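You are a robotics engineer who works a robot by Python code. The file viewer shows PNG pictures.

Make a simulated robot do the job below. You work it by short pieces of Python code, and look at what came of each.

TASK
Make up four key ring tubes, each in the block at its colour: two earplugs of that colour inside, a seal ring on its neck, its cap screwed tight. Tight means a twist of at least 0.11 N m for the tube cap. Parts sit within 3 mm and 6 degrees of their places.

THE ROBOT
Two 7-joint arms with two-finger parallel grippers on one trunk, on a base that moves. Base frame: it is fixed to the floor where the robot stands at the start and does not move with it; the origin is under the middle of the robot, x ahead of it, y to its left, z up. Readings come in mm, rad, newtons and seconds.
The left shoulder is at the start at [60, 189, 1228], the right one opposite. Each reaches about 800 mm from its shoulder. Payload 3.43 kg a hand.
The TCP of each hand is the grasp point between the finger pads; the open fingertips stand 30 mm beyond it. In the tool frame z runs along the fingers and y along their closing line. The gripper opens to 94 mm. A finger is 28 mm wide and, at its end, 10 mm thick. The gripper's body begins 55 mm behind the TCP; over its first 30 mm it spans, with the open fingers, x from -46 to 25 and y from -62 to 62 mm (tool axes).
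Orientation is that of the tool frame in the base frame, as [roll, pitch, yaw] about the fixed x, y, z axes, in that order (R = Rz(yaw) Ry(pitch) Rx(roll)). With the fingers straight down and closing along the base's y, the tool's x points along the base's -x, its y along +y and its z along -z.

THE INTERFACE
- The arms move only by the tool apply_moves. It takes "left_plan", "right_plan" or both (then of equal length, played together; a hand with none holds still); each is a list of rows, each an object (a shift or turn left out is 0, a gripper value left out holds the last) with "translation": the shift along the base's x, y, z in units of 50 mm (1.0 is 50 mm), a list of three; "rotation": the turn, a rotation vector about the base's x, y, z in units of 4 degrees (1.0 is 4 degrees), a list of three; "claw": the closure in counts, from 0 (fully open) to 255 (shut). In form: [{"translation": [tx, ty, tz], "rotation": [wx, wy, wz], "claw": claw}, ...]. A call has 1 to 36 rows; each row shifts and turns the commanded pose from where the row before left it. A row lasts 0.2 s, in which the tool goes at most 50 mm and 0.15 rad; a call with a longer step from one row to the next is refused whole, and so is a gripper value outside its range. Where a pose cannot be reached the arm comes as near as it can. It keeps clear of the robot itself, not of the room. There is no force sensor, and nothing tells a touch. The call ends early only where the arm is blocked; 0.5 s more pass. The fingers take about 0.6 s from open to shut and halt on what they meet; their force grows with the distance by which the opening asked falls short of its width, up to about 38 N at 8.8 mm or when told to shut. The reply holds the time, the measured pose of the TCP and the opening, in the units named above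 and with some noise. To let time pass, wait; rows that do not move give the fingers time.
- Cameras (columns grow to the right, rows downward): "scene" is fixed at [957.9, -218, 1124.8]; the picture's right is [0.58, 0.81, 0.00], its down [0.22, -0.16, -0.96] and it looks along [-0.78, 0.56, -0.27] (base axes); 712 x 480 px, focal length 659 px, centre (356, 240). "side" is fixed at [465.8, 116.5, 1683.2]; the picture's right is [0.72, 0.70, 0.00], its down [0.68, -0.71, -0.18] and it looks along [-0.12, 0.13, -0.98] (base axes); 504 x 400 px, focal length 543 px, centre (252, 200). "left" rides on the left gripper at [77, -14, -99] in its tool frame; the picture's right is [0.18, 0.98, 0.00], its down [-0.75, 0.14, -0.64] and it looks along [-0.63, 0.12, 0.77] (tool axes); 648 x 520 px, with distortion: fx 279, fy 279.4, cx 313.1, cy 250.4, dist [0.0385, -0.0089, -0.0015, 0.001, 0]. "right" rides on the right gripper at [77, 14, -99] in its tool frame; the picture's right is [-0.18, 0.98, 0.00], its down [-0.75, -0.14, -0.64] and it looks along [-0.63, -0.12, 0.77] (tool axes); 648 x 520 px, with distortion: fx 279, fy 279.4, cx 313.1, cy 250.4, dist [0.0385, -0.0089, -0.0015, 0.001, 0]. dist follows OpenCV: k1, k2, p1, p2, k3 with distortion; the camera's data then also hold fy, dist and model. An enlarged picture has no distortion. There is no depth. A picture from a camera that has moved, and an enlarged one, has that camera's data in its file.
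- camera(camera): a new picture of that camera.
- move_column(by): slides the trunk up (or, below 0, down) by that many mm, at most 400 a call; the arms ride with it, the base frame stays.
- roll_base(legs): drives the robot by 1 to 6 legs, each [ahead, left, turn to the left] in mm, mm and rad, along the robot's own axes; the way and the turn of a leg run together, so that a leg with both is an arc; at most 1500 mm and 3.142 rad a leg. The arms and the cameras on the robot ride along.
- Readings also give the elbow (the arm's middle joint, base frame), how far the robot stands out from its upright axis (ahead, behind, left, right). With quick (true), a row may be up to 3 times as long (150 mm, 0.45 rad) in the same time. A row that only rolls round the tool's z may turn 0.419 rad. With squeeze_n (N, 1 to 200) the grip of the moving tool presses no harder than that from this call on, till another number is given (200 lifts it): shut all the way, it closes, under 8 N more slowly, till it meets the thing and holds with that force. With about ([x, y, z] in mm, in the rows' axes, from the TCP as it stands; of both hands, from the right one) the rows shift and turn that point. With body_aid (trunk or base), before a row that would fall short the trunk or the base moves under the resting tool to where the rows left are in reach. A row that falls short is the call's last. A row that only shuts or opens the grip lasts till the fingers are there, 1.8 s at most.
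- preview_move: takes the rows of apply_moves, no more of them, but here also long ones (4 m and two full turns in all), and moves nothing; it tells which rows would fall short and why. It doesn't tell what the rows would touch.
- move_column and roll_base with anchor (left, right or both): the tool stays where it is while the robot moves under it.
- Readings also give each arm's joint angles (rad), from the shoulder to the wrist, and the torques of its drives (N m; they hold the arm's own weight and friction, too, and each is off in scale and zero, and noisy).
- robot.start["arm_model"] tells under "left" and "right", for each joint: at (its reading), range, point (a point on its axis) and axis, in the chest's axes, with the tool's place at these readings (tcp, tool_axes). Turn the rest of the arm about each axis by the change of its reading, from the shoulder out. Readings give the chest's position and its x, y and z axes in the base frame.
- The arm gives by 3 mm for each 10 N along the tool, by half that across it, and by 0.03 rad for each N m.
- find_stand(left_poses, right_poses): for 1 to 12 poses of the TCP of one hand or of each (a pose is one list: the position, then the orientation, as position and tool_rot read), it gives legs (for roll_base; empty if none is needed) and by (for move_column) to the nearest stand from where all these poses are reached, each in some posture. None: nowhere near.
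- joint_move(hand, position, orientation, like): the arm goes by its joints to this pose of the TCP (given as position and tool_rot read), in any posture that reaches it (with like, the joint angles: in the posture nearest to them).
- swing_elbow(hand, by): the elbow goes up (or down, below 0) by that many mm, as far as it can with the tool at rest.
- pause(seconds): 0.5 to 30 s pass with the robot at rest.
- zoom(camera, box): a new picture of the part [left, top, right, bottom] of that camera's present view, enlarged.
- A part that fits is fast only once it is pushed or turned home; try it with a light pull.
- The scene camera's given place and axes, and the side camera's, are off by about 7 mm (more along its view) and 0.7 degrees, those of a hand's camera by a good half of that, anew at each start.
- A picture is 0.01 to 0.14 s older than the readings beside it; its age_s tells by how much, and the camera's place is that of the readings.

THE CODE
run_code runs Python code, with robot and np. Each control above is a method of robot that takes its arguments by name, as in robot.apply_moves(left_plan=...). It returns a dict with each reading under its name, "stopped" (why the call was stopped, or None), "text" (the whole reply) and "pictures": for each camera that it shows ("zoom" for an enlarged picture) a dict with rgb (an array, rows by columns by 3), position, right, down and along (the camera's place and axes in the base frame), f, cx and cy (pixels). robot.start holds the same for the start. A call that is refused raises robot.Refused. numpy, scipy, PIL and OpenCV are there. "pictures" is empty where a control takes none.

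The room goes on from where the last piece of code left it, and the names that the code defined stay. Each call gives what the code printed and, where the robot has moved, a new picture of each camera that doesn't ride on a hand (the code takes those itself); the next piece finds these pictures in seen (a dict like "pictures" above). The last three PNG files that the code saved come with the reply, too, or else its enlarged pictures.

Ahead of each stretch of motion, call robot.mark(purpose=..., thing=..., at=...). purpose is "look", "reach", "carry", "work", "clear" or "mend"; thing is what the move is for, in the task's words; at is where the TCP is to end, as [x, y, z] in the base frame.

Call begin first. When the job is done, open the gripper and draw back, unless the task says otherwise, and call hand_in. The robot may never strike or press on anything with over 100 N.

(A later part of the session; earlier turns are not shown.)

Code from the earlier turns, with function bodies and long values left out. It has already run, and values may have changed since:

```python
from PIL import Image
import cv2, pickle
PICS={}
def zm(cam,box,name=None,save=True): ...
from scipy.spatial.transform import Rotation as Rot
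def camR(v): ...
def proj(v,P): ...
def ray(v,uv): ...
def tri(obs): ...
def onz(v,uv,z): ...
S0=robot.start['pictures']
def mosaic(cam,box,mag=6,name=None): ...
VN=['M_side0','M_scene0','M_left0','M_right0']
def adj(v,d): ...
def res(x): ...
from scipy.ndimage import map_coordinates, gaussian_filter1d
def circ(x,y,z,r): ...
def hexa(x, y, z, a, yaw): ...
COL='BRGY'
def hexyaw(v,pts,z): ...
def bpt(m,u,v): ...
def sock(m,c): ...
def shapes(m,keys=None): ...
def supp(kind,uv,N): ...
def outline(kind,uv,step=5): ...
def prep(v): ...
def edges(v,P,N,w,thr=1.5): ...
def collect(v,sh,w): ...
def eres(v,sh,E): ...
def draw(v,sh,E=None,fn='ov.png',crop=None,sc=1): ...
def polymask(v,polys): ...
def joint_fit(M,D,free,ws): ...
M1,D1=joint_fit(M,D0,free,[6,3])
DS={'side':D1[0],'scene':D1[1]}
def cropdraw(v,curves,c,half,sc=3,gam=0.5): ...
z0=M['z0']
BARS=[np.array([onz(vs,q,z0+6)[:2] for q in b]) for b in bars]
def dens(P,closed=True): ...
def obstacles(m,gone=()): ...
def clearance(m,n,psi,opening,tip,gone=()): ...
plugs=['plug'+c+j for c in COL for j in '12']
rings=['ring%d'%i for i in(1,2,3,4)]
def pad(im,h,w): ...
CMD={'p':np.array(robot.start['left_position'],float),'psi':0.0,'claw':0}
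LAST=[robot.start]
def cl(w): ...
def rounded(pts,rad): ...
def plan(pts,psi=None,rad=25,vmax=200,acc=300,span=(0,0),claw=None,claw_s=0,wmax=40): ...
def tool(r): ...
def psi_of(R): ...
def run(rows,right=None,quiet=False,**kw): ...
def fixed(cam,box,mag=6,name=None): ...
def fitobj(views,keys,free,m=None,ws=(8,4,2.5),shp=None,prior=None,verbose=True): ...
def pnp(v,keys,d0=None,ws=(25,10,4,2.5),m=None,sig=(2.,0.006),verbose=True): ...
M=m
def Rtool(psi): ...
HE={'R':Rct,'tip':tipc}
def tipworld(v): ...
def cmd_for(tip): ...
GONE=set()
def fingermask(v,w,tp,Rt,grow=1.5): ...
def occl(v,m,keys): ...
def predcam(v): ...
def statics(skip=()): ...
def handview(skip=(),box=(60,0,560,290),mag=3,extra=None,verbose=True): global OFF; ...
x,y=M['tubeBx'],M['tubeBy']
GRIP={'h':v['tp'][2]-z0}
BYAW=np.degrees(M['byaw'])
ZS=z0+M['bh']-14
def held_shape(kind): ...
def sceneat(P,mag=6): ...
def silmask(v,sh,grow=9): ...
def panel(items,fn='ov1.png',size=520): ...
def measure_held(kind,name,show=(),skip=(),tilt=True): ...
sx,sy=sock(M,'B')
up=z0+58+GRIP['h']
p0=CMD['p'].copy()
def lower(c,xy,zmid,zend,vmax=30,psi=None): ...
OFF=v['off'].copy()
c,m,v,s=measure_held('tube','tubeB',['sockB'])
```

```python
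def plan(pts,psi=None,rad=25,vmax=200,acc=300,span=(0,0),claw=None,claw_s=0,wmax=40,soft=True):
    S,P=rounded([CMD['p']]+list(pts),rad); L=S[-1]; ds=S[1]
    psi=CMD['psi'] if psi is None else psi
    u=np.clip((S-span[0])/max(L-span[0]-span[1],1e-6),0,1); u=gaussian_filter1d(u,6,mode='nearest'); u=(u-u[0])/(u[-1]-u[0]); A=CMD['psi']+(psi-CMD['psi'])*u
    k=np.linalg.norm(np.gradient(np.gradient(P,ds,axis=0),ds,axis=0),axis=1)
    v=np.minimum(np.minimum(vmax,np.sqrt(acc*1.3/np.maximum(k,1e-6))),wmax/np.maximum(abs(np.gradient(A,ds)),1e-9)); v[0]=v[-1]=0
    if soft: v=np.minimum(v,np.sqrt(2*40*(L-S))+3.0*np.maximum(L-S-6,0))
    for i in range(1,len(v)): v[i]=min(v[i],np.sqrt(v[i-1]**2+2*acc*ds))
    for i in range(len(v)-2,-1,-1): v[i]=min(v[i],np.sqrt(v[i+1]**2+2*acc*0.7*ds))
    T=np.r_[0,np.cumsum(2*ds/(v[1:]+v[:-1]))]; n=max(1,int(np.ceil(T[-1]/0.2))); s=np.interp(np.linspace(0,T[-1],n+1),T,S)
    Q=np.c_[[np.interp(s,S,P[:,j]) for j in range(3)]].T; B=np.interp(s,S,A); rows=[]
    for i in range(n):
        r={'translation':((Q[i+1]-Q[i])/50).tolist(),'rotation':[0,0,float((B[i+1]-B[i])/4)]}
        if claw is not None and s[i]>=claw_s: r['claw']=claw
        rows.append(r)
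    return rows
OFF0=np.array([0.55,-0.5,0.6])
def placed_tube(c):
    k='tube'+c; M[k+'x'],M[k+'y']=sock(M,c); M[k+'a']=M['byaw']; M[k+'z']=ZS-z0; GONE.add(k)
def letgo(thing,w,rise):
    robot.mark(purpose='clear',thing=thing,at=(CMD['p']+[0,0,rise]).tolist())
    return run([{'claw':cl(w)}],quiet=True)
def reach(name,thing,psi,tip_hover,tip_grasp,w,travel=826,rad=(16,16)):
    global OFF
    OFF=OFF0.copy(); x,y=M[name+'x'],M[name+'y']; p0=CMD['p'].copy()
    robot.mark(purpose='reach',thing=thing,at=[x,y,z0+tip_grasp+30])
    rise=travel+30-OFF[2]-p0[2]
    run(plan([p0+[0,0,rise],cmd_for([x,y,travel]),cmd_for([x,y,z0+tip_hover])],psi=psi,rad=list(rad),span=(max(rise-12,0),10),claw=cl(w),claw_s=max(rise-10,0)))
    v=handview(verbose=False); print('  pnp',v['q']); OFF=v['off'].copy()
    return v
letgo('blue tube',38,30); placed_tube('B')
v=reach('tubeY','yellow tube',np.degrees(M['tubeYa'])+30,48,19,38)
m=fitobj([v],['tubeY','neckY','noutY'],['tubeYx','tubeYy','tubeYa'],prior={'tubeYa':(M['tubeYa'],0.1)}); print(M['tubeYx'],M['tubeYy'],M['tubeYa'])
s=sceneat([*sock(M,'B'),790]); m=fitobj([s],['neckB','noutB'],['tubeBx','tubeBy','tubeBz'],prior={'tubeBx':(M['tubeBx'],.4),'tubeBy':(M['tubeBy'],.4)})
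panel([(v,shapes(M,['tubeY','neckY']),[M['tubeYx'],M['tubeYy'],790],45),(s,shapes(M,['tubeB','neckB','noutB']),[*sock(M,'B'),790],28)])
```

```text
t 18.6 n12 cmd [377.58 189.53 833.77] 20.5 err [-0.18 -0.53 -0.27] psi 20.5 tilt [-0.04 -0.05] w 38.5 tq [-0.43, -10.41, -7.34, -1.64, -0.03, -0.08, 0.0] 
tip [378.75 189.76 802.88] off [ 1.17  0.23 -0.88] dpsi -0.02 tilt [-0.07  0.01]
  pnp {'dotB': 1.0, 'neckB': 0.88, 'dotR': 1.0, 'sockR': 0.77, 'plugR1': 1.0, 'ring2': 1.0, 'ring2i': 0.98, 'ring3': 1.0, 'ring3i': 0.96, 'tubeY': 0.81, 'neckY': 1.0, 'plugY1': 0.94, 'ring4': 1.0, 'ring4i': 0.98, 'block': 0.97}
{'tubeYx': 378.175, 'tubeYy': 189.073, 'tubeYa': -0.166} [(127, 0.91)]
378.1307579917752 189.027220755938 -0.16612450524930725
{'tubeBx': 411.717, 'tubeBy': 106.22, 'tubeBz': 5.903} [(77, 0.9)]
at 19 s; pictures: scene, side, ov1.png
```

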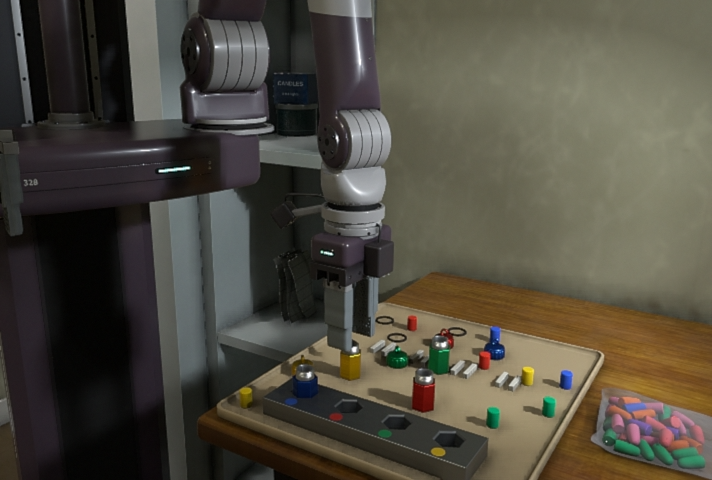

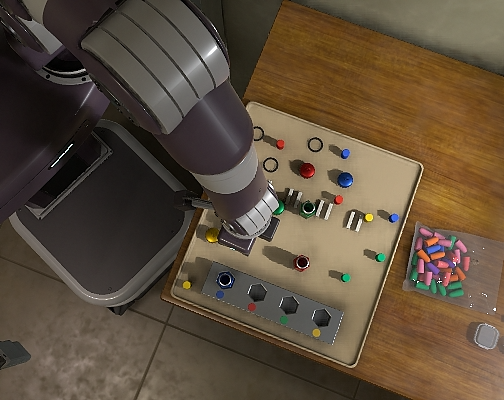

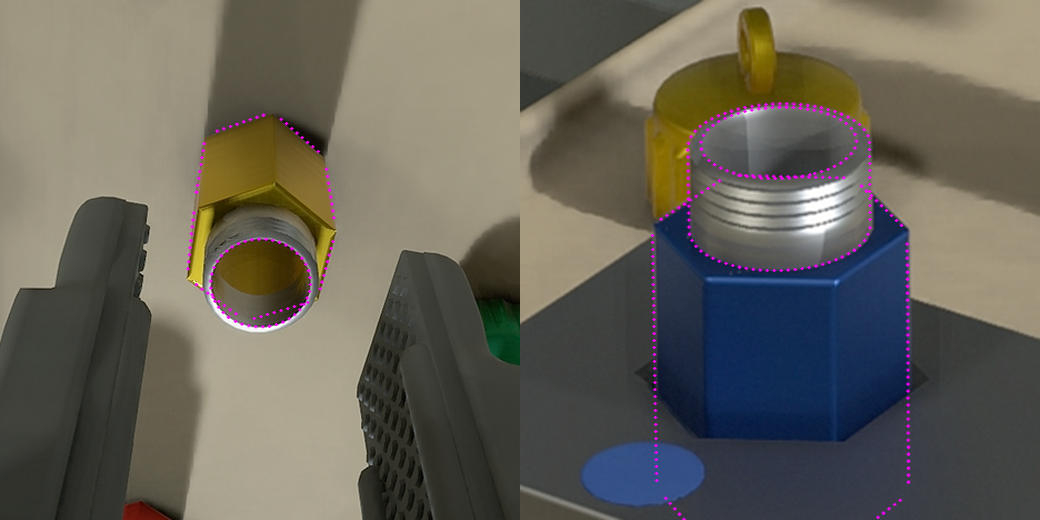

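```python
def descend(name,tip,vmax=60):
    x,y=M[name+'x'],M[name+'y']; e=cmd_for([x,y,z0+tip]); p=CMD['p']
    return run(plan([[e[0],e[1],p[2]-0.35*(p[2]-e[2])],e],rad=4,vmax=vmax,acc=200))
def grip(name,N):
    global OFF
    r=run([{'claw':255}],squeeze_n=N)
    v=handview(skip=[name],verbose=False); OFF=v['off'].copy(); GRIP['h']=v['tp'][2]-z0-M.get(name+'z',0)
    GRIP['o']=v['Rt'].T@(np.array([M[name+'x'],M[name+'y'],v['tp'][2]])-v['tp']); GRIP['o'][1:]=0
    print('grip h %.2f'%GRIP['h'],'obj-tip',np.array([M[name+'x'],M[name+'y']])-v['tp'][:2]); return v
def carry(thing,xy,psi,zbase_hover,zbase_end,zbase_travel,rad=(26,22),span=None):
    global OFF
    OFF=OFF0.copy(); h=GRIP['h']; p0=CMD['p'].copy(); o=Rtool(psi)@GRIP['o']; x,y=xy[0]-o[0],xy[1]-o[1]
    robot.mark(purpose='carry',thing=thing,at=[x,y,zbase_end+h+30])
    top=cmd_for([x,y,zbase_travel+h]); rise=top[2]-p0[2]
    return run(plan([[p0[0],p0[1],top[2]],top,cmd_for([x,y,zbase_hover+h])],psi=psi,rad=list(rad),span=span or (rise*0.5,14)))
descend('tubeY',19); v=grip('tubeY',20)
sxy=sock(M,'Y'); carry('yellow tube',sxy,BYAW-30,z0+25,ZS,z0+62)
c,m,v,s=measure_held('tube','tubeY',['sockY']); print('err',c[:2]-sxy)
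```

```text
t 19.9 n6 cmd [376.96 188.8  806.25] 20.5 err [-1.06 -0.9   0.25] psi 20.5 tilt [-0.04 -0.05] w 38.5 tq [-0.41, -11.11, -6.97, -1.13, -0.02, -0.14, -0.05] 
t 20.9 n1 cmd [376.96 188.8  806.25] 20.5 err [-1.06 -0.8   0.65] psi 20.5 tilt [-0.04 -0.05] w 23.7 tq [-0.68, -9.85, -5.88, -0.2, 0.1, 0.15, -0.06] 
tip [378.16 188.69 776.54] off [ 1.2  -0.11  0.29] dpsi -0.02 tilt [0.04 0.08]
grip h 20.17 obj-tip [-0.03  0.34]
t 24.3 n16 cmd [565.47 172.21 830.94] -7.0 err [ 1.23 -0.11  1.76] psi -6.9 tilt [-0.01 -0.09] w 23.5 tq [-0.6, -15.44, -9.77, -4.23, -0.01, 0.02, 0.01] 
tip [566.83 172.8  801.06] off [1.36 0.59 0.12] dpsi 0.08 tilt [-0.05  0.07]
  pnp {'tubeR': 0.88, 'neckR': 1.0, 'dotG': 0.88, 'sockG': 1.0, 'plugG1': 1.0, 'plugG2': 0.98, 'sockY': 1.0, 'block': 0.62}
held base [567.22 172.45 781.37] in tool [-0.44 -0.32 19.69] tilt [ 0.01 -0.42] yaw 83.0 [(99, 0.86), (52, 1.0)]
err [1.1  0.75]
at 24 s; pictures: scene, side, ov1.png
```

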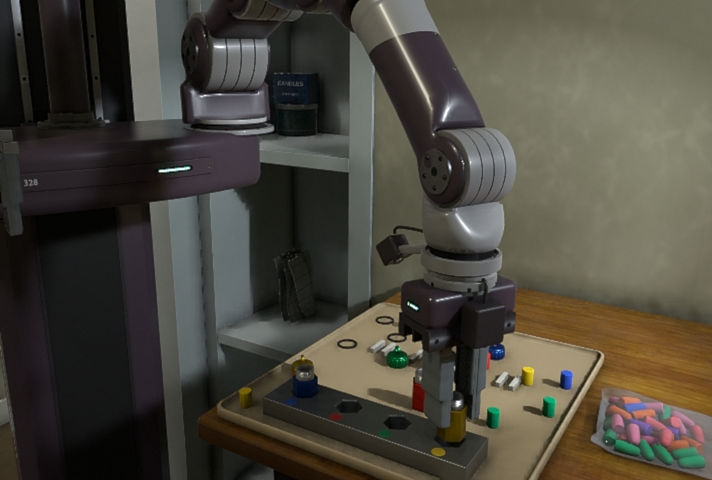

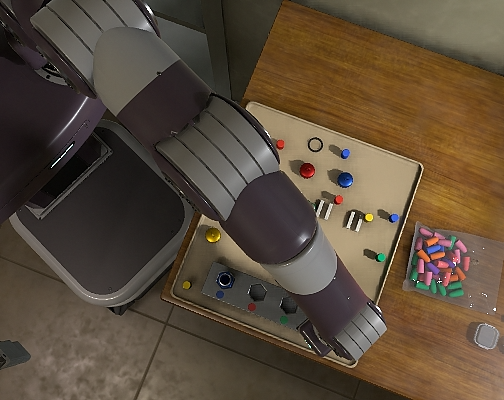

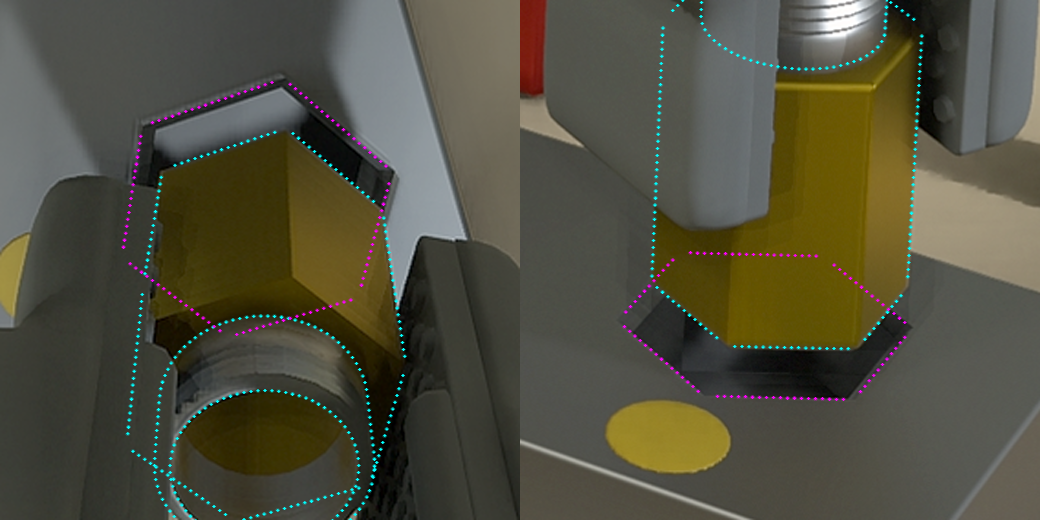

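```python
HE['tip']=HE['tip']+HE['R']@np.array([0,-0.35,0]); OFF0=np.array([0.9,0.0,0.0])
OFF=v['off'].copy(); lower(c,sxy,778.3,ZS-0.1)
c,m,v,s=measure_held('tube','tubeY',['sockY']); print('err',c-[*sxy,ZS])
if abs(c[2]-ZS)<2.2 and np.hypot(*(c[:2]-sxy))<1.3:
    letgo('yellow tube',38,30); placed_tube('Y')
    v=reach('tubeR','red tube',np.degrees(M['tubeRa'])+30,48,19,38)
    m=fitobj([v],['tubeR','neckR','noutR'],['tubeRx','tubeRy','tubeRa'],prior={'tubeRa':(M['tubeRa'],0.1)}); print(M['tubeRx'],M['tubeRy'],M['tubeRa'])
    s=sceneat([*sock(M,'Y'),790]); m=fitobj([s],['neckY','noutY'],['tubeYx','tubeYy','tubeYz'],prior={'tubeYx':(M['tubeYx'],.4),'tubeYy':(M['tubeYy'],.4)})
    panel([(v,shapes(M,['tubeR','neckR']),[M['tubeRx'],M['tubeRy'],790],45),(s,shapes(M,['tubeY','neckY','noutY']),[*sock(M,'Y'),790],28)])
```

```text
t 25.5 n6 cmd [564.37 171.46 811.76] -7.0 err [-0.07 -0.26  2.44] psi -6.9 tilt [ 0.05 -0.04] w 23.5 tq [-1.28, -15.93, -8.85, -3.11, 0.13, -0.05, 0.03] 
tip [565.46 171.54 783.05] off [1.09 0.08 1.29] dpsi 0.06 tilt [ 0.29 -0.03]
  pnp {'tubeR': 0.86, 'neckR': 1.0, 'dotG': 1.0, 'sockG': 0.69, 'plugG1': 1.0, 'plugG2': 1.0, 'block': 0.89}
held base [566.49 171.15 762.61] in tool [-0.97 -0.27 20.44] tilt [-0.62 -0.77] yaw 83.0 [(75, 0.88), (0, 0)]
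err [ 0.38 -0.55  0.31]
t 28.8 n12 cmd [480.76 213.09 834.37] 18.9 err [ 0.84 -0.49  1.93] psi 18.9 tilt [-0.1  -0.07] w 38.6 tq [-0.58, -13.53, -8.38, -3.02, 0.03, -0.11, -0.02] 
tip [482.36 213.89 805.06] off [1.6  0.8  0.69] dpsi -0.06 tilt [-0.19  0.09]
  pnp {'dotR': 1.0, 'sockR': 0.45, 'tubeR': 0.81, 'neckR': 1.0, 'plugR2': 0.98, 'dotG': 1.0, 'sockG': 0.7, 'tubeG': 0.73, 'neckG': 1.0, 'plugG2': 1.0, 'dotY': 1.0, 'plugY2': 0.83, 'block': 0.42}
{'tubeRx': 481.831, 'tubeRy': 213.149, 'tubeRa': -0.194} [(133, 0.82)]
481.6628845860578 213.0893173162917 -0.19428517901442102
{'tubeYx': 565.739, 'tubeYy': 171.74, 'tubeYz': 5.845} [(98, 1.0)]
at 29 s; pictures: scene, side, ov1.png
```

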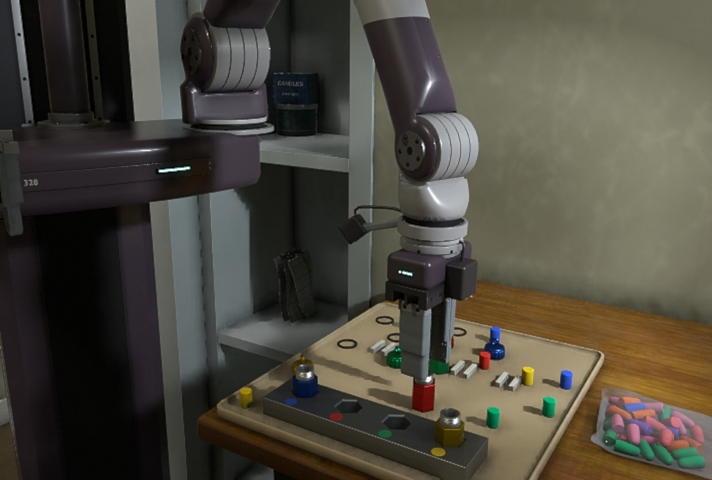

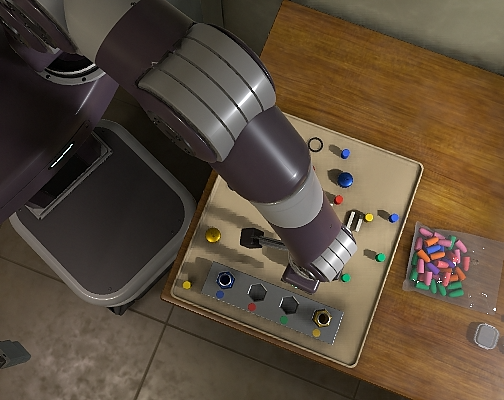

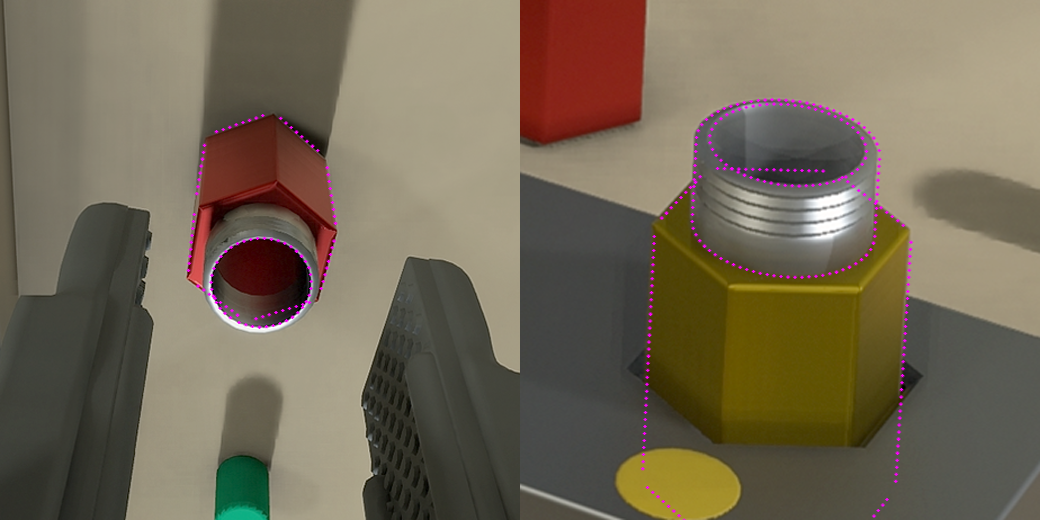

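```python
descend('tubeR',19); v=grip('tubeR',20)
sxy=sock(M,'R'); carry('red tube',sxy,BYAW-30,z0+25,ZS,z0+42,rad=(24,14))
c,m,v,s=measure_held('tube','tubeR',['sockR']); print('err',c[:2]-sxy)
```

```text
t 30.2 n6 cmd [480.07 212.29 804.67] 18.9 err [-0.27 -0.09  1.53] psi 18.9 tilt [-0.1  -0.07] w 38.6 tq [-0.65, -14.04, -8.31, -2.82, 0.02, -0.09, -0.04] 
t 31.5 n1 cmd [480.07 212.29 804.67] 18.9 err [ 0.03 -1.09 -0.07] psi 18.8 tilt [-0.34 -0.08] w 23.5 tq [-0.83, -13.4, -8.84, -2.9, 0.08, -0.1, -0.03] 
tip [480.84 212.26 774.46] off [ 0.77 -0.03 -0.21] dpsi -0.12 tilt [-0.24  0.1 ]
grip h 18.09 obj-tip [0.83 0.83]
t 34.1 n12 cmd [461.21 128.05 829.46] -7.0 err [-0.11 -0.35  2.04] psi -6.8 tilt [-0.   -0.03] w 23.5 tq [-0.47, -13.17, -7.88, -2.5, -0.06, -0.16, -0.01] 
tip [462.25 128.9  800.28] off [1.04 0.86 0.82] dpsi 0.21 tilt [ 0.45 -0.1 ]
  pnp {'dotB': 1.0, 'neckB': 1.0, 'sockR': 0.0, 'dotG': 1.0, 'sockG': 1.0, 'plugG2': 0.95, 'block': 0.82}
held base [462.97 129.43 783.1 ] in tool [-0.51  0.62 17.19] tilt [ 0.76 -0.24] yaw 83.1 [(65, 0.82), (40, 0.95)]
err [-0.18  1.51]
at 34 s; pictures: scene, side, ov1.png
```

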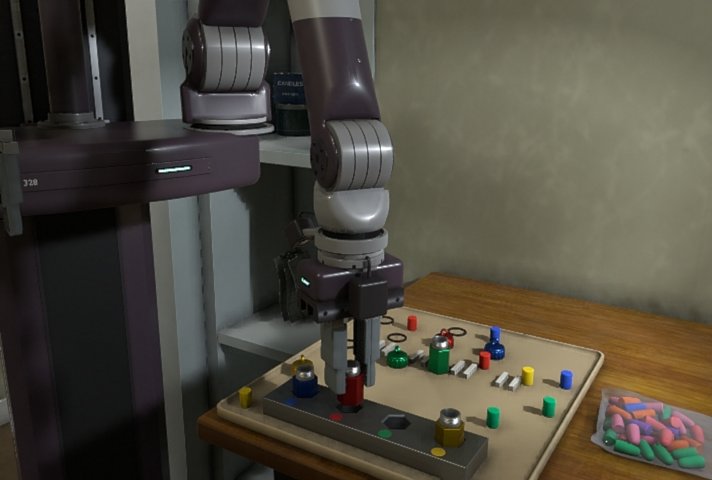

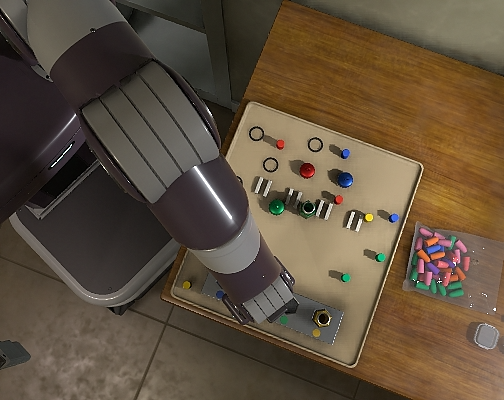

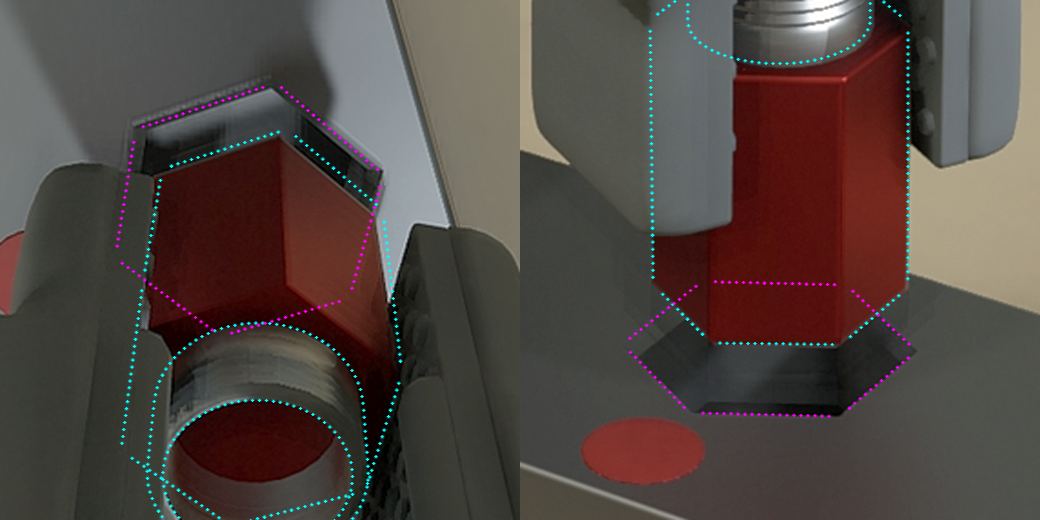

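```python
_shapes0=shapes
def boxpts(cx,cy,a,L,W,z1,z2):
    c,s=np.cos(a),np.sin(a); return np.array([[cx+c*u*L/2-s*v*W/2,cy+s*u*L/2+c*v*W/2,z] for z in(z1,z2) for u,v in((1,1),(-1,1),(-1,-1),(1,-1))])
def shapes(m,keys=None):
    out=_shapes0(m,keys); z0=m['z0']
    for i in range(8):
        k='bar%d'%i
        if k+'u' in m and (keys is None or k in keys): out[k]=('poly',boxpts(m[k+'u'],m[k+'v'],m['bara'],m['barW'],m['barL'],z0+0.2,z0+m['barH']))
    if 'BL' in m and (keys is None or 'box' in keys): out['box']=('poly',boxpts(m['Bx'],m['By'],m['Ba'],m['BL'],m['BW'],z0+0.2,z0+m['BH']))
    for c in COL:
        k='tube'+c
        if keys is not None and 'top'+c in keys: out['top'+c]=('poly',hexa(m[k+'x'],m[k+'y'],z0+m.get(k+'z',0)+m['thh']-0.25,m['ta']-0.1,m[k+'a']))
    return out
V0=[adj(PICS[n],D1[j]) for j,n in enumerate(VN)]
m=dict(M1); m.update(bara=M['byaw'],barW=5.3,barL=28.,barH=6.2,Bx=M['bx'],By=M['by'],Ba=M['byaw'],BL=229.5,BW=55.2,BH=19.9)
for i,b in enumerate(BARS): m['bar%du'%i],m['bar%dv'%i]=b.mean(0)
fr=['bara','barW','barL','barH']+['bar%d%s'%(i,a) for i in range(8) for a in 'uv']
m=fitobj(V0,['bar%d'%i for i in range(8)],fr,m,ws=(5,3,2.5),prior={'bara':(M['byaw'],.02)})
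fr2=['Bx','By','Ba','BL','BW','BH']; m=fitobj(V0,['box'],fr2,m,ws=(4,2.5),prior={'Ba':(M['byaw'],.02)})
for k in fr+fr2: M[k]=m[k]
M['sa']=14.2
def statics(skip=()):
    ks=['box']+['dot'+c for c in COL]+['bar%d'%i for i in range(8)]
    for c in COL:
        if 'tube'+c not in skip and 'neck'+c not in skip and 'cap'+c not in GONE: ks+=['neck'+c]
        if 'tube'+c not in GONE and 'tube'+c not in skip: ks+=['tube'+c]
        if 'cap'+c not in GONE and 'cap'+c not in skip: ks+=['cap'+c]
    for n in plugs+rings: 
        if n not in GONE and n not in skip: ks+=[n]+([n+'i'] if n[0]=='r' else [])
    return ks
handview.__defaults__=((),(0,0,648,290),3,None,True)
c,m,v,s=measure_held('tube','tubeR',['sockR']); print('err',c[:2]-sxy)
draw(v,shapes(M,statics(['tubeR'])),fn='ov2.png',sc=0.85)
```

```text
{'bara': 0.404, 'barW': 5.449, 'barL': 29.504, 'barH': 6.598, 'bar0u': 337.166, 'bar0v': 260.965, 'bar1u': 351.793, 'bar1v': 267.283, 'bar2u': 388.598, 'bar2v': 282.877, 'bar3u': 403.293, 'bar3v': 289.159, 'bar4u': 440.098, 'bar4v': 304.815, 'bar5u': 454.763, 'bar5v': 311.126, 'bar6u': 491.543, 'bar6v': 326.778, 'bar7u': 506.237, 'bar7v': 333.001} [(234, 0.91), (247, 0.96), (203, 0.94), (217, 0.94)]
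{'Bx': 491.356, 'By': 133.473, 'Ba': 0.402, 'BL': 229.229, 'BW': 55.284, 'BH': 20.027} [(140, 0.75), (87, 0.85), (64, 0.44), (74, 0.76)]
tip [462.16 128.98 801.07] off [0.95 0.93 1.61] dpsi 0.05 tilt [0.06 0.17]
  pnp {'dotB': 0.97, 'neckB': 0.97, 'plugB2': 1.0, 'plugR2': 1.0, 'dotG': 1.0, 'tubeG': 0.85, 'neckG': 1.0, 'capG': 0.91, 'plugG2': 1.0, 'plugY2': 0.98, 'bar2': 0.88, 'bar3': 1.0, 'bar4': 0.8, 'bar5': 1.0, 'bar6': 0.84, 'bar7': 1.0, 'box': 0.7}
held base [463.77 128.77 783.45] in tool [-1.6  -0.07 17.62] tilt [-0.22 -0.76] yaw 82.9 [(92, 0.86), (45, 0.87)]
err [0.61 0.84]
at 34 s; pictures: ov1.png, ov2.png
```

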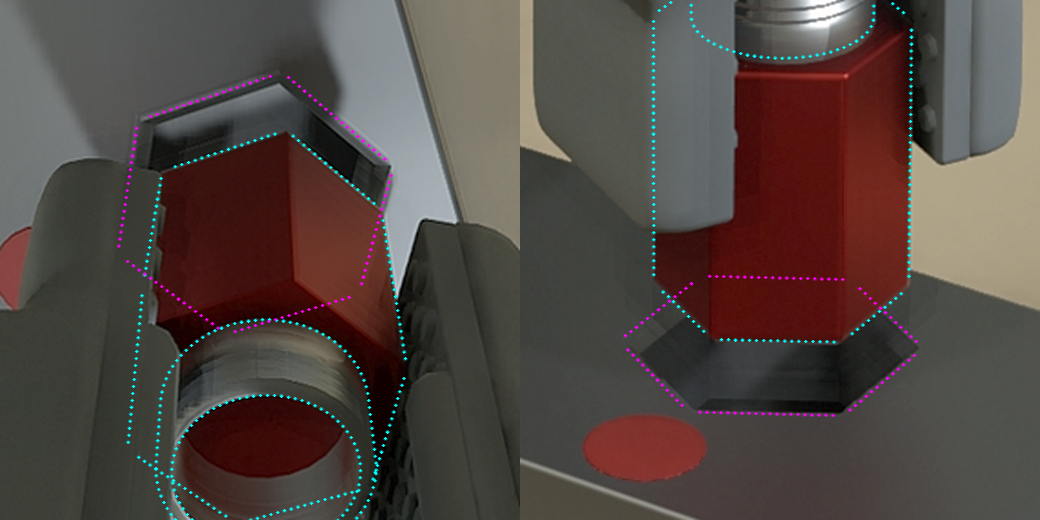

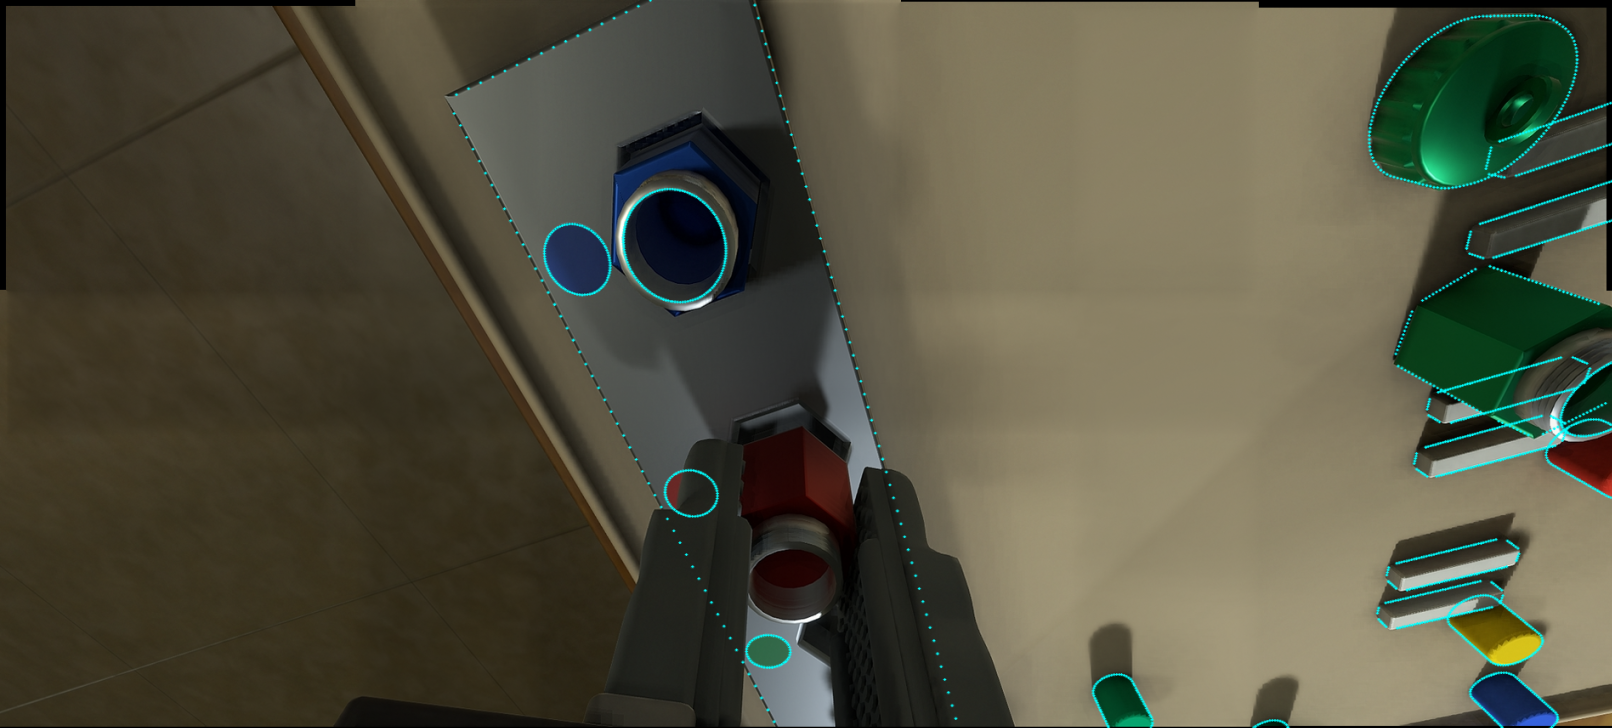

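```python
def check_tube(c_):
    k='tube'+c_; s=sceneat([*sock(M,c_),790]); m=fitobj([s],['neck'+c_,'nout'+c_],[k+'x',k+'y',k+'z'],prior={k+'x':(M[k+'x'],.4),k+'y':(M[k+'y'],.4)}); return s
OFF=v['off'].copy(); lower(c,sxy,778.3,ZS+0.2)
c,m,v,s=measure_held('tube','tubeR',['sockR']); print('err',c-[*sxy,ZS])
if abs(c[2]-ZS)<2.2 and np.hypot(*(c[:2]-sxy))<1.4:
    letgo('red tube',38,30); placed_tube('R')
    v=reach('tubeG','green tube',np.degrees(M['tubeGa'])+30,48,19,38)
    m=fitobj([v],['tubeG','neckG','noutG'],['tubeGx','tubeGy','tubeGa'],prior={'tubeGa':(M['tubeGa'],0.1)}); print(M['tubeGx'],M['tubeGy'],M['tubeGa'])
    s=check_tube('R')
    panel([(v,shapes(M,['tubeG','neckG']),[M['tubeGx'],M['tubeGy'],790],45),(s,shapes(M,['tubeR','neckR','noutR']),[*sock(M,'R'),790],28)])
```

```text
t 35.4 n6 cmd [460.6 127.2 808.5] -7.0 err [ 0.5 -1.8  2.9] psi -6.9 tilt [0.19 0.13] w 23.5 tq [-2.28, -10.06, -6.74, -1.25, 0.32, 0.18, -0.02] 
tip [461.56 127.71 780.55] off [0.96 0.5  2.05] dpsi 0.11 tilt [0.41 0.34]
  pnp {'dotB': 0.85, 'neckB': 0.9, 'dotG': 1.0, 'tubeG': 0.97, 'capG': 0.84, 'plugY2': 1.0, 'bar3': 0.91, 'bar4': 0.93, 'bar5': 0.93, 'bar6': 0.81, 'bar7': 0.98, 'box': 0.69}
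held base [463.71 127.03 762.18] in tool [-2.09 -0.54 18.39] tilt [-0.79 -0.98] yaw 89.8 [(81, 0.93), (10, 0.9)]
err [ 0.56 -0.9  -0.12]
t 38.9 n14 cmd [426.12 285.73 834.37] 13.4 err [-0.22  0.57  0.93] psi 13.2 tilt [ 0.12 -0.01] w 38.2 tq [-0.63, -12.11, -8.27, -2.22, -0.01, -0.12, -0.03] 
tip [426.99 286.87 804.63] off [0.87 1.13 0.27] dpsi -0.28 tilt [ 0.07 -0.03]
  pnp {'capB': 0.94, 'plugB1': 1.0, 'capR': 0.94, 'plugR1': 1.0, 'ring2': 1.0, 'ring2i': 0.88, 'dotG': 0.67, 'tubeG': 0.85, 'neckG': 1.0, 'capG': 0.71, 'ring3': 1.0, 'ring3i': 1.0, 'plugY2': 0.88, 'bar1': 1.0, 'bar2': 0.97, 'bar3': 0.94, 'bar4': 0.81, 'bar5': 0.96, 'bar6': 0.85, 'bar7': 1.0, 'box': 1.0}
{'tubeGx': 427.079, 'tubeGy': 285.749, 'tubeGa': -0.29} [(134, 0.87)]
427.02015974912246 285.7343314323162 -0.2900119492265698
{'tubeRx': 462.624, 'tubeRy': 127.948, 'tubeRz': 5.69} [(102, 0.91)]
at 39 s; pictures: scene, side, ov1.png
```

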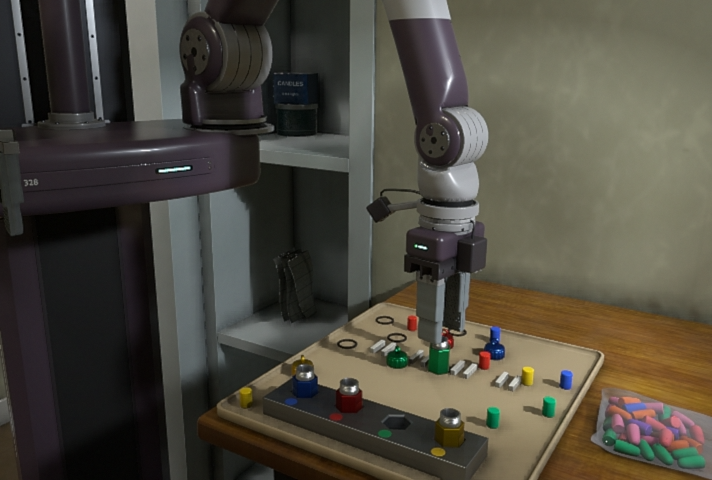

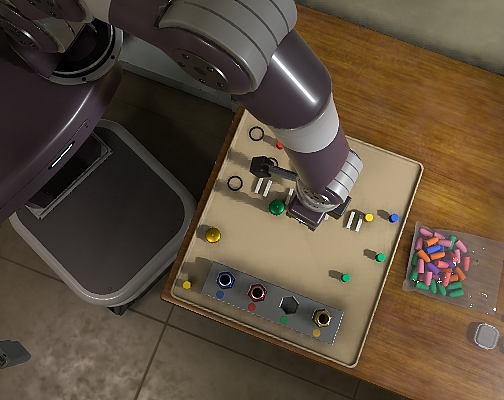

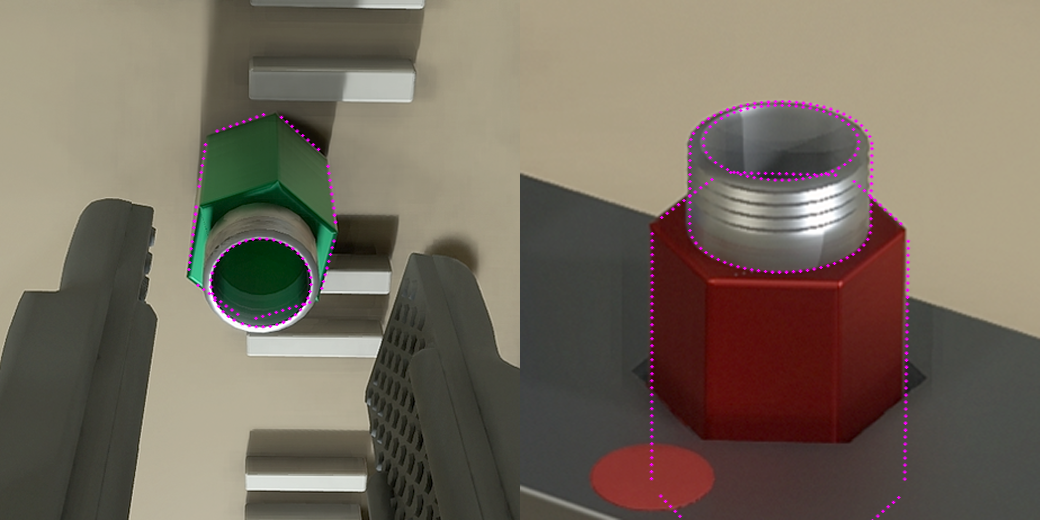

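```python
OFF0=np.array([0.95,0.3,0.5]); OFF=0.5*(v['off']+OFF0)
descend('tubeG',19.5); v=grip('tubeG',20)
sxy=sock(M,'G'); carry('green tube',sxy,BYAW-30,z0+25,ZS,z0+48,rad=(24,18))
c,m,v,s=measure_held('tube','tubeG',['sockG']); print('err',c[:2]-sxy)
```

```text
t 40.3 n6 cmd [426.11 285.02 805.48] 13.4 err [ 0.19 -0.92  1.22] psi 13.2 tilt [ 0.12 -0.01] w 38.2 tq [-0.24, -12.47, -7.57, -1.93, 0.0, -0.13, 0.01] 
t 41.3 n1 cmd [426.11 285.02 805.48] 13.4 err [-0.01 -0.72  1.62] psi 13.2 tilt [-0.01  0.03] w 23.5 tq [-1.66, -10.91, -7.46, -2.27, 0.04, -0.05, 0.04] 
tip [426.88 284.4  775.81] off [ 0.77 -0.61  0.33] dpsi -0.22 tilt [-0.2   0.04]
grip h 19.45 obj-tip [0.15 1.33]
t 44.4 n14 cmd [513.24 149.56 830.31] -7.0 err [ 0.16 -0.46  0.29] psi -6.6 tilt [-0.22  0.06] w 23.7 tq [-0.63, -14.45, -9.09, -3.34, 0.0, -0.15, 0.04] 
tip [513.68 148.99 800.24] off [ 0.44 -0.58 -0.07] dpsi 0.30 tilt [-0.23  0.22]
  pnp {'plugB2': 1.0, 'dotR': 1.0, 'neckR': 0.71, 'plugG1': 1.0, 'plugG2': 1.0, 'dotY': 1.0, 'plugY2': 0.97, 'bar4': 0.97, 'bar5': 0.91, 'bar6': 0.97, 'bar7': 0.96, 'box': 0.41}
held base [513.82 148.95 781.27] in tool [-0.23 -0.08 18.97] tilt [-0.07 -0.05] yaw 83.0 [(89, 0.75), (39, 1.0)]
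err [-0.81 -0.86]
at 44 s; pictures: scene, side, ov1.png
```

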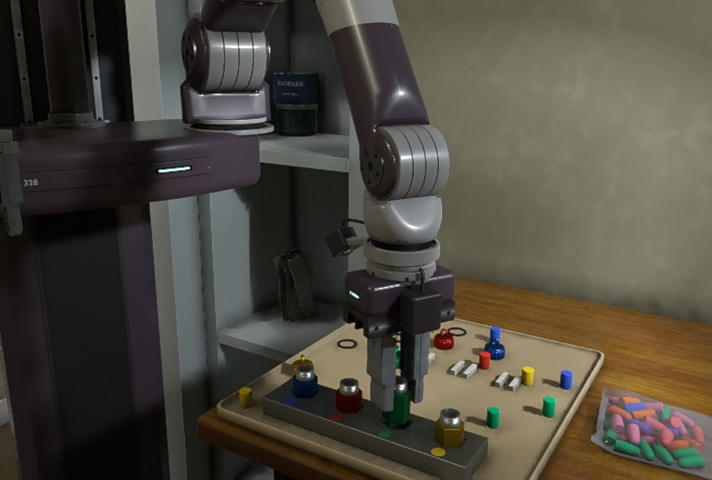

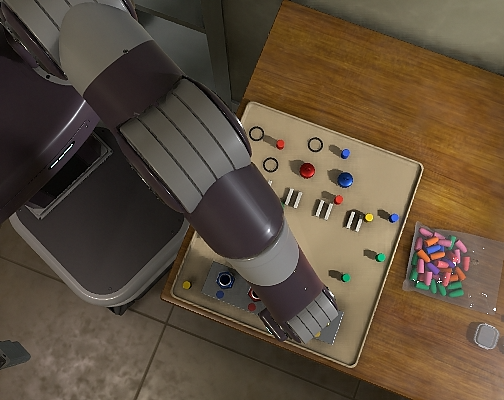

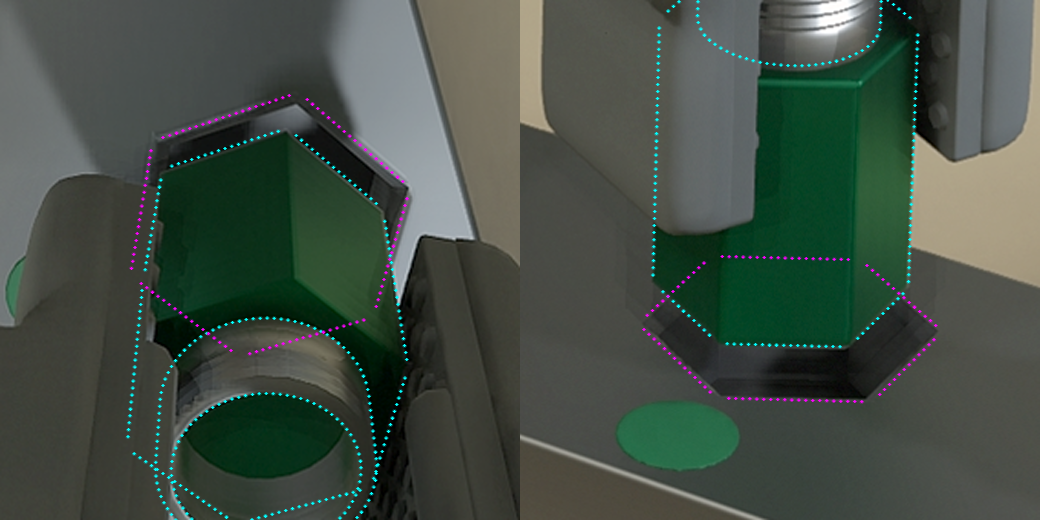

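```python
_ob0=obstacles
def obstacles(m,gone=()):
    ob=_ob0(m,gone)
    for i in range(4): ob['rim%d'%i]=(ob['rim%d'%i][0],5.5)
    return ob
for n in plugs: print(n,[(p,float(clearance(M,n,p,28,10,['tubeG'])[0])) for p in(-67,-50,-37,-20,-7,8,23)])
OFF=v['off'].copy(); lower(c,c[:2]+0.75*(np.array(sxy)-c[:2]),778.3,ZS+0.0)
c,m,v,s=measure_held('tube','tubeG',['sockG']); print('err',c-[*sxy,ZS])
if abs(c[2]-ZS)<2.2 and np.hypot(*(c[:2]-sxy))<1.4:
    letgo('green tube',38,30); placed_tube('G')
    v=reach('plugG2','green earplug',-7,26,11,28,travel=822)
    m=fitobj([v],['plugG2'],['plugG2x','plugG2y']); print(M['plugG2x'],M['plugG2y'])
    s=check_tube('G')
    panel([(v,shapes(M,['plugG2']),[M['plugG2x'],M['plugG2y'],770],45),(s,shapes(M,['tubeG','neckG','noutG']),[*sock(M,'G'),790],28)])
```

```text
plugB1 [(-67, 15.8), (-50, 18.4), (-37, 17.7), (-20, 13.3), (-7, 8.0), (8, 4.1), (23, 4.9)]
plugB2 [(-67, 9.1), (-50, 11.7), (-37, 11.3), (-20, 8.3), (-7, 9.4), (8, 14.7), (23, 20.0)]
plugR1 [(-67, 23.4), (-50, 24.1), (-37, 27.5), (-20, 34.1), (-7, 37.4), (8, 37.0), (23, 32.3)]
plugR2 [(-67, 10.5), (-50, 9.1), (-37, 5.9), (-20, 0.0), (-7, 0.0), (8, 0.0), (23, 0.0)]
plugG1 [(-67, 36.0), (-50, 32.8), (-37, 33.2), (-20, 36.1), (-7, 35.4), (8, 32.8), (23, 33.4)]
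plugG2 [(-67, 36.0), (-50, 32.8), (-37, 29.7), (-20, 26.5), (-7, 25.7), (8, 26.6), (23, 29.3)]
plugY1 [(-67, 1.5), (-50, 0.0), (-37, 0.0), (-20, 0.0), (-7, 1.9), (8, 6.5), (23, 12.5)]
plugY2 [(-67, 9.1), (-50, 11.7), (-37, 11.3), (-20, 8.3), (-7, 9.4), (8, 14.7), (23, 20.0)]
t 45.8 n6 cmd [513.85 150.21 811.33] -7.0 err [-0.35 -1.01  0.87] psi -6.6 tilt [-0.34  0.07] w 23.7 tq [-0.55, -13.5, -9.27, -4.69, -0.08, -0.76, 0.06] 
tip [514.62 150.08 782.03] off [ 0.77 -0.13  0.7 ] dpsi 0.25 tilt [-0.4   0.17]
  pnp {'plugB2': 0.9, 'dotR': 0.98, 'neckR': 0.78, 'plugG1': 0.97, 'plugG2': 1.0, 'dotY': 1.0, 'plugY2': 1.0, 'bar4': 1.0, 'bar5': 0.92, 'bar6': 0.95, 'bar7': 0.96, 'box': 0.83}
held base [515.34 149.57 762.36] in tool [-0.91 -0.47 19.67] tilt [-0.78 -0.14] yaw 83.0 [(79, 0.92), (0, 0)]
err [ 0.7  -0.24  0.06]
t 49.4 n13 cmd [550.26 247.67 811.87] -7.0 err [-0.06 -0.27  1.33] psi -7.0 tilt [-0.02 -0.15] w 28.5 tq [-0.85, -15.78, -9.08, -3.87, 0.02, -0.12, 0.03] 
tip [551.85 248.02 781.78] off [ 1.6   0.35 -0.09] dpsi -0.13 tilt [0.06 0.12]
  pnp {'plugB2': 1.0, 'neckG': 1.0, 'plugG1': 0.93, 'plugG2': 1.0, 'dotY': 1.0, 'neckY': 0.86, 'plugY2': 0.98, 'bar6': 0.95, 'bar7': 0.97}
{'plugG2x': 551.147, 'plugG2y': 247.977} [(47, 0.98)]
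551.2070718187463 247.96859780508723
{'tubeGx': 514.608, 'tubeGy': 150.114, 'tubeGz': 5.806} [(92, 0.97)]
at 49 s; pictures: scene, side, ov1.png
```

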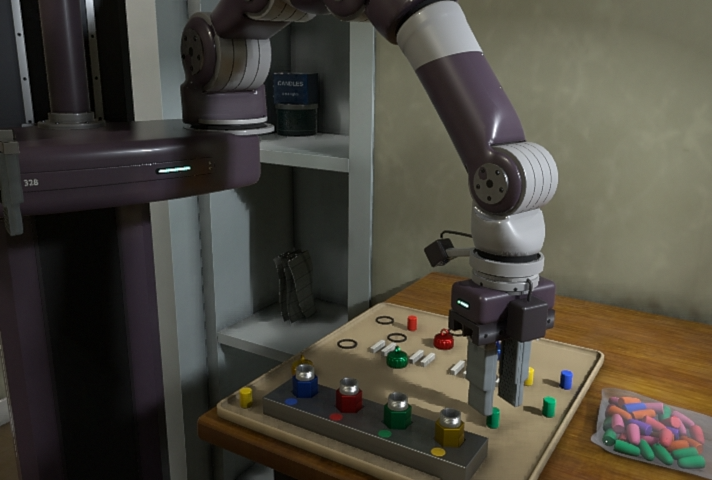

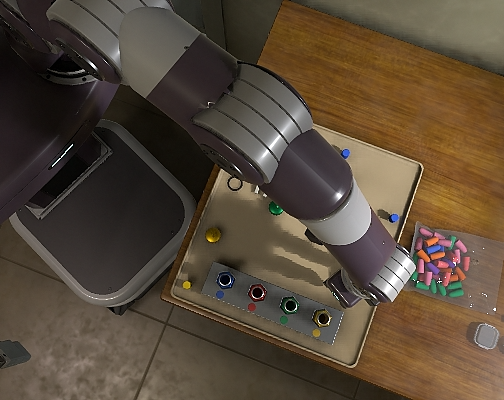

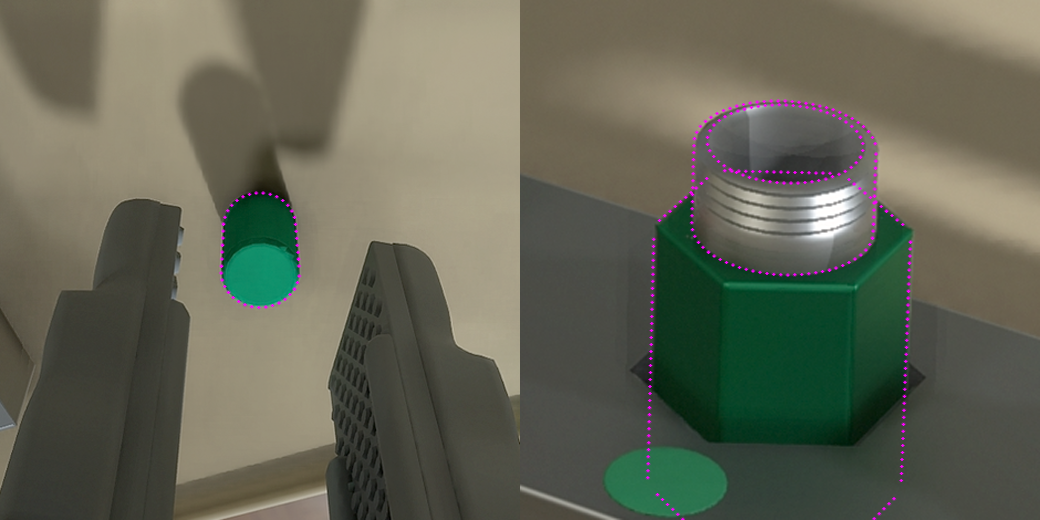

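```python
def sideat(P,mag=6):
    q=proj(adj(S0['side'],DS['side']),P)[0]; W,H=504/mag,400/mag
    return fixed('side',[q[0]-W/2,q[1]-H/2,q[0]+W/2-1,q[1]+H/2-1],mag)
def survey(cs=COL,views=('side','scene'),update=True):
    for c_ in cs:
        k='tube'+c_; P=[*sock(M,c_),795]; vv=[sideat(P) if n=='side' else sceneat(P) for n in views]
        m=fitobj(vv,['neck'+c_,'nout'+c_],[k+'x',k+'y',k+'z'],ws=(4,2.5),verbose=False)
        print(c_,np.array([m[k+'x'],m[k+'y']])-sock(M,c_),round(m[k+'z'],2),m['_q'])
        if update: M[k+'x'],M[k+'y'],M[k+'z']=m[k+'x'],m[k+'y'],5.85
survey()
ZT=z0+5.85+M['tht']; print(ZT)
OFF=0.5*(v['off']+OFF0)
descend('plugG2',11); v=grip('plugG2',10)
txy=np.array([M['tubeGx'],M['tubeGy']]); carry('green earplug',txy,-7,ZT+4,ZT-8,ZT+18,rad=(35,12))
c,m,v,s=measure_held('plug','plugG2',['neckG'],skip=['neckG']); print('err',c[:2]-txy)
```

```text
B [0.07 0.12] 5.92 [(68, 0.94), (86, 0.93)]
R [-0.08 -0.27] 6.01 [(74, 0.97), (95, 0.95)]
G [0.27 0.08] 6.03 [(70, 0.94), (95, 0.99)]
Y [-0.1  -0.24] 6.08 [(74, 0.95), (94, 0.93)]
803.9319731360575
t 50.7 n5 cmd [549.93 247.64 797.16] -7.0 err [ 0.47 -0.04  0.54] psi -7.0 tilt [-0.02 -0.15] w 28.5 tq [-0.57, -15.75, -9.47, -3.97, -0.04, -0.05, 0.0] 
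t 52.1 n1 cmd [549.93 247.64 797.16] -7.0 err [ 0.07 -0.34  0.44] psi -7.0 tilt [-0.04  0.15] w 13.0 tq [-0.39, -15.14, -9.31, -3.98, 0.06, 0.03, -0.04] 
tip [550.56 247.11 766.54] off [ 0.63 -0.53 -0.62] dpsi -0.09 tilt [-0.27  0.41]
grip h 10.17 obj-tip [0.65 0.85]
t 54.9 n13 cmd [513.42 149.66 847.6 ] -7.0 err [-0.02 -1.76  1.  ] psi -7.0 tilt [-0.1   0.16] w 12.9 tq [-0.86, -14.41, -8.92, -3.23, 0.04, -0.12, -0.02] 
tip [513.79 149.75 818.53] off [0.37 0.1  0.93] dpsi -0.07 tilt [-0.1   0.22]
  pnp {'plugB2': 1.0, 'dotR': 1.0, 'neckR': 0.96, 'plugR2': 0.9, 'dotG': 1.0, 'plugG1': 0.94, 'dotY': 1.0, 'plugY2': 0.98, 'bar4': 0.92, 'bar5': 0.96, 'bar6': 1.0, 'bar7': 1.0, 'box': 0.5}
held base [513.67 149.66 808.8 ] in tool [ 0.09 -0.14  9.73] tilt [0.95 1.12] yaw 83.0 [(19, 0.84), (23, 1.0)]
err [-1.23 -0.23]
at 55 s; pictures: scene, side, ov1.png
```

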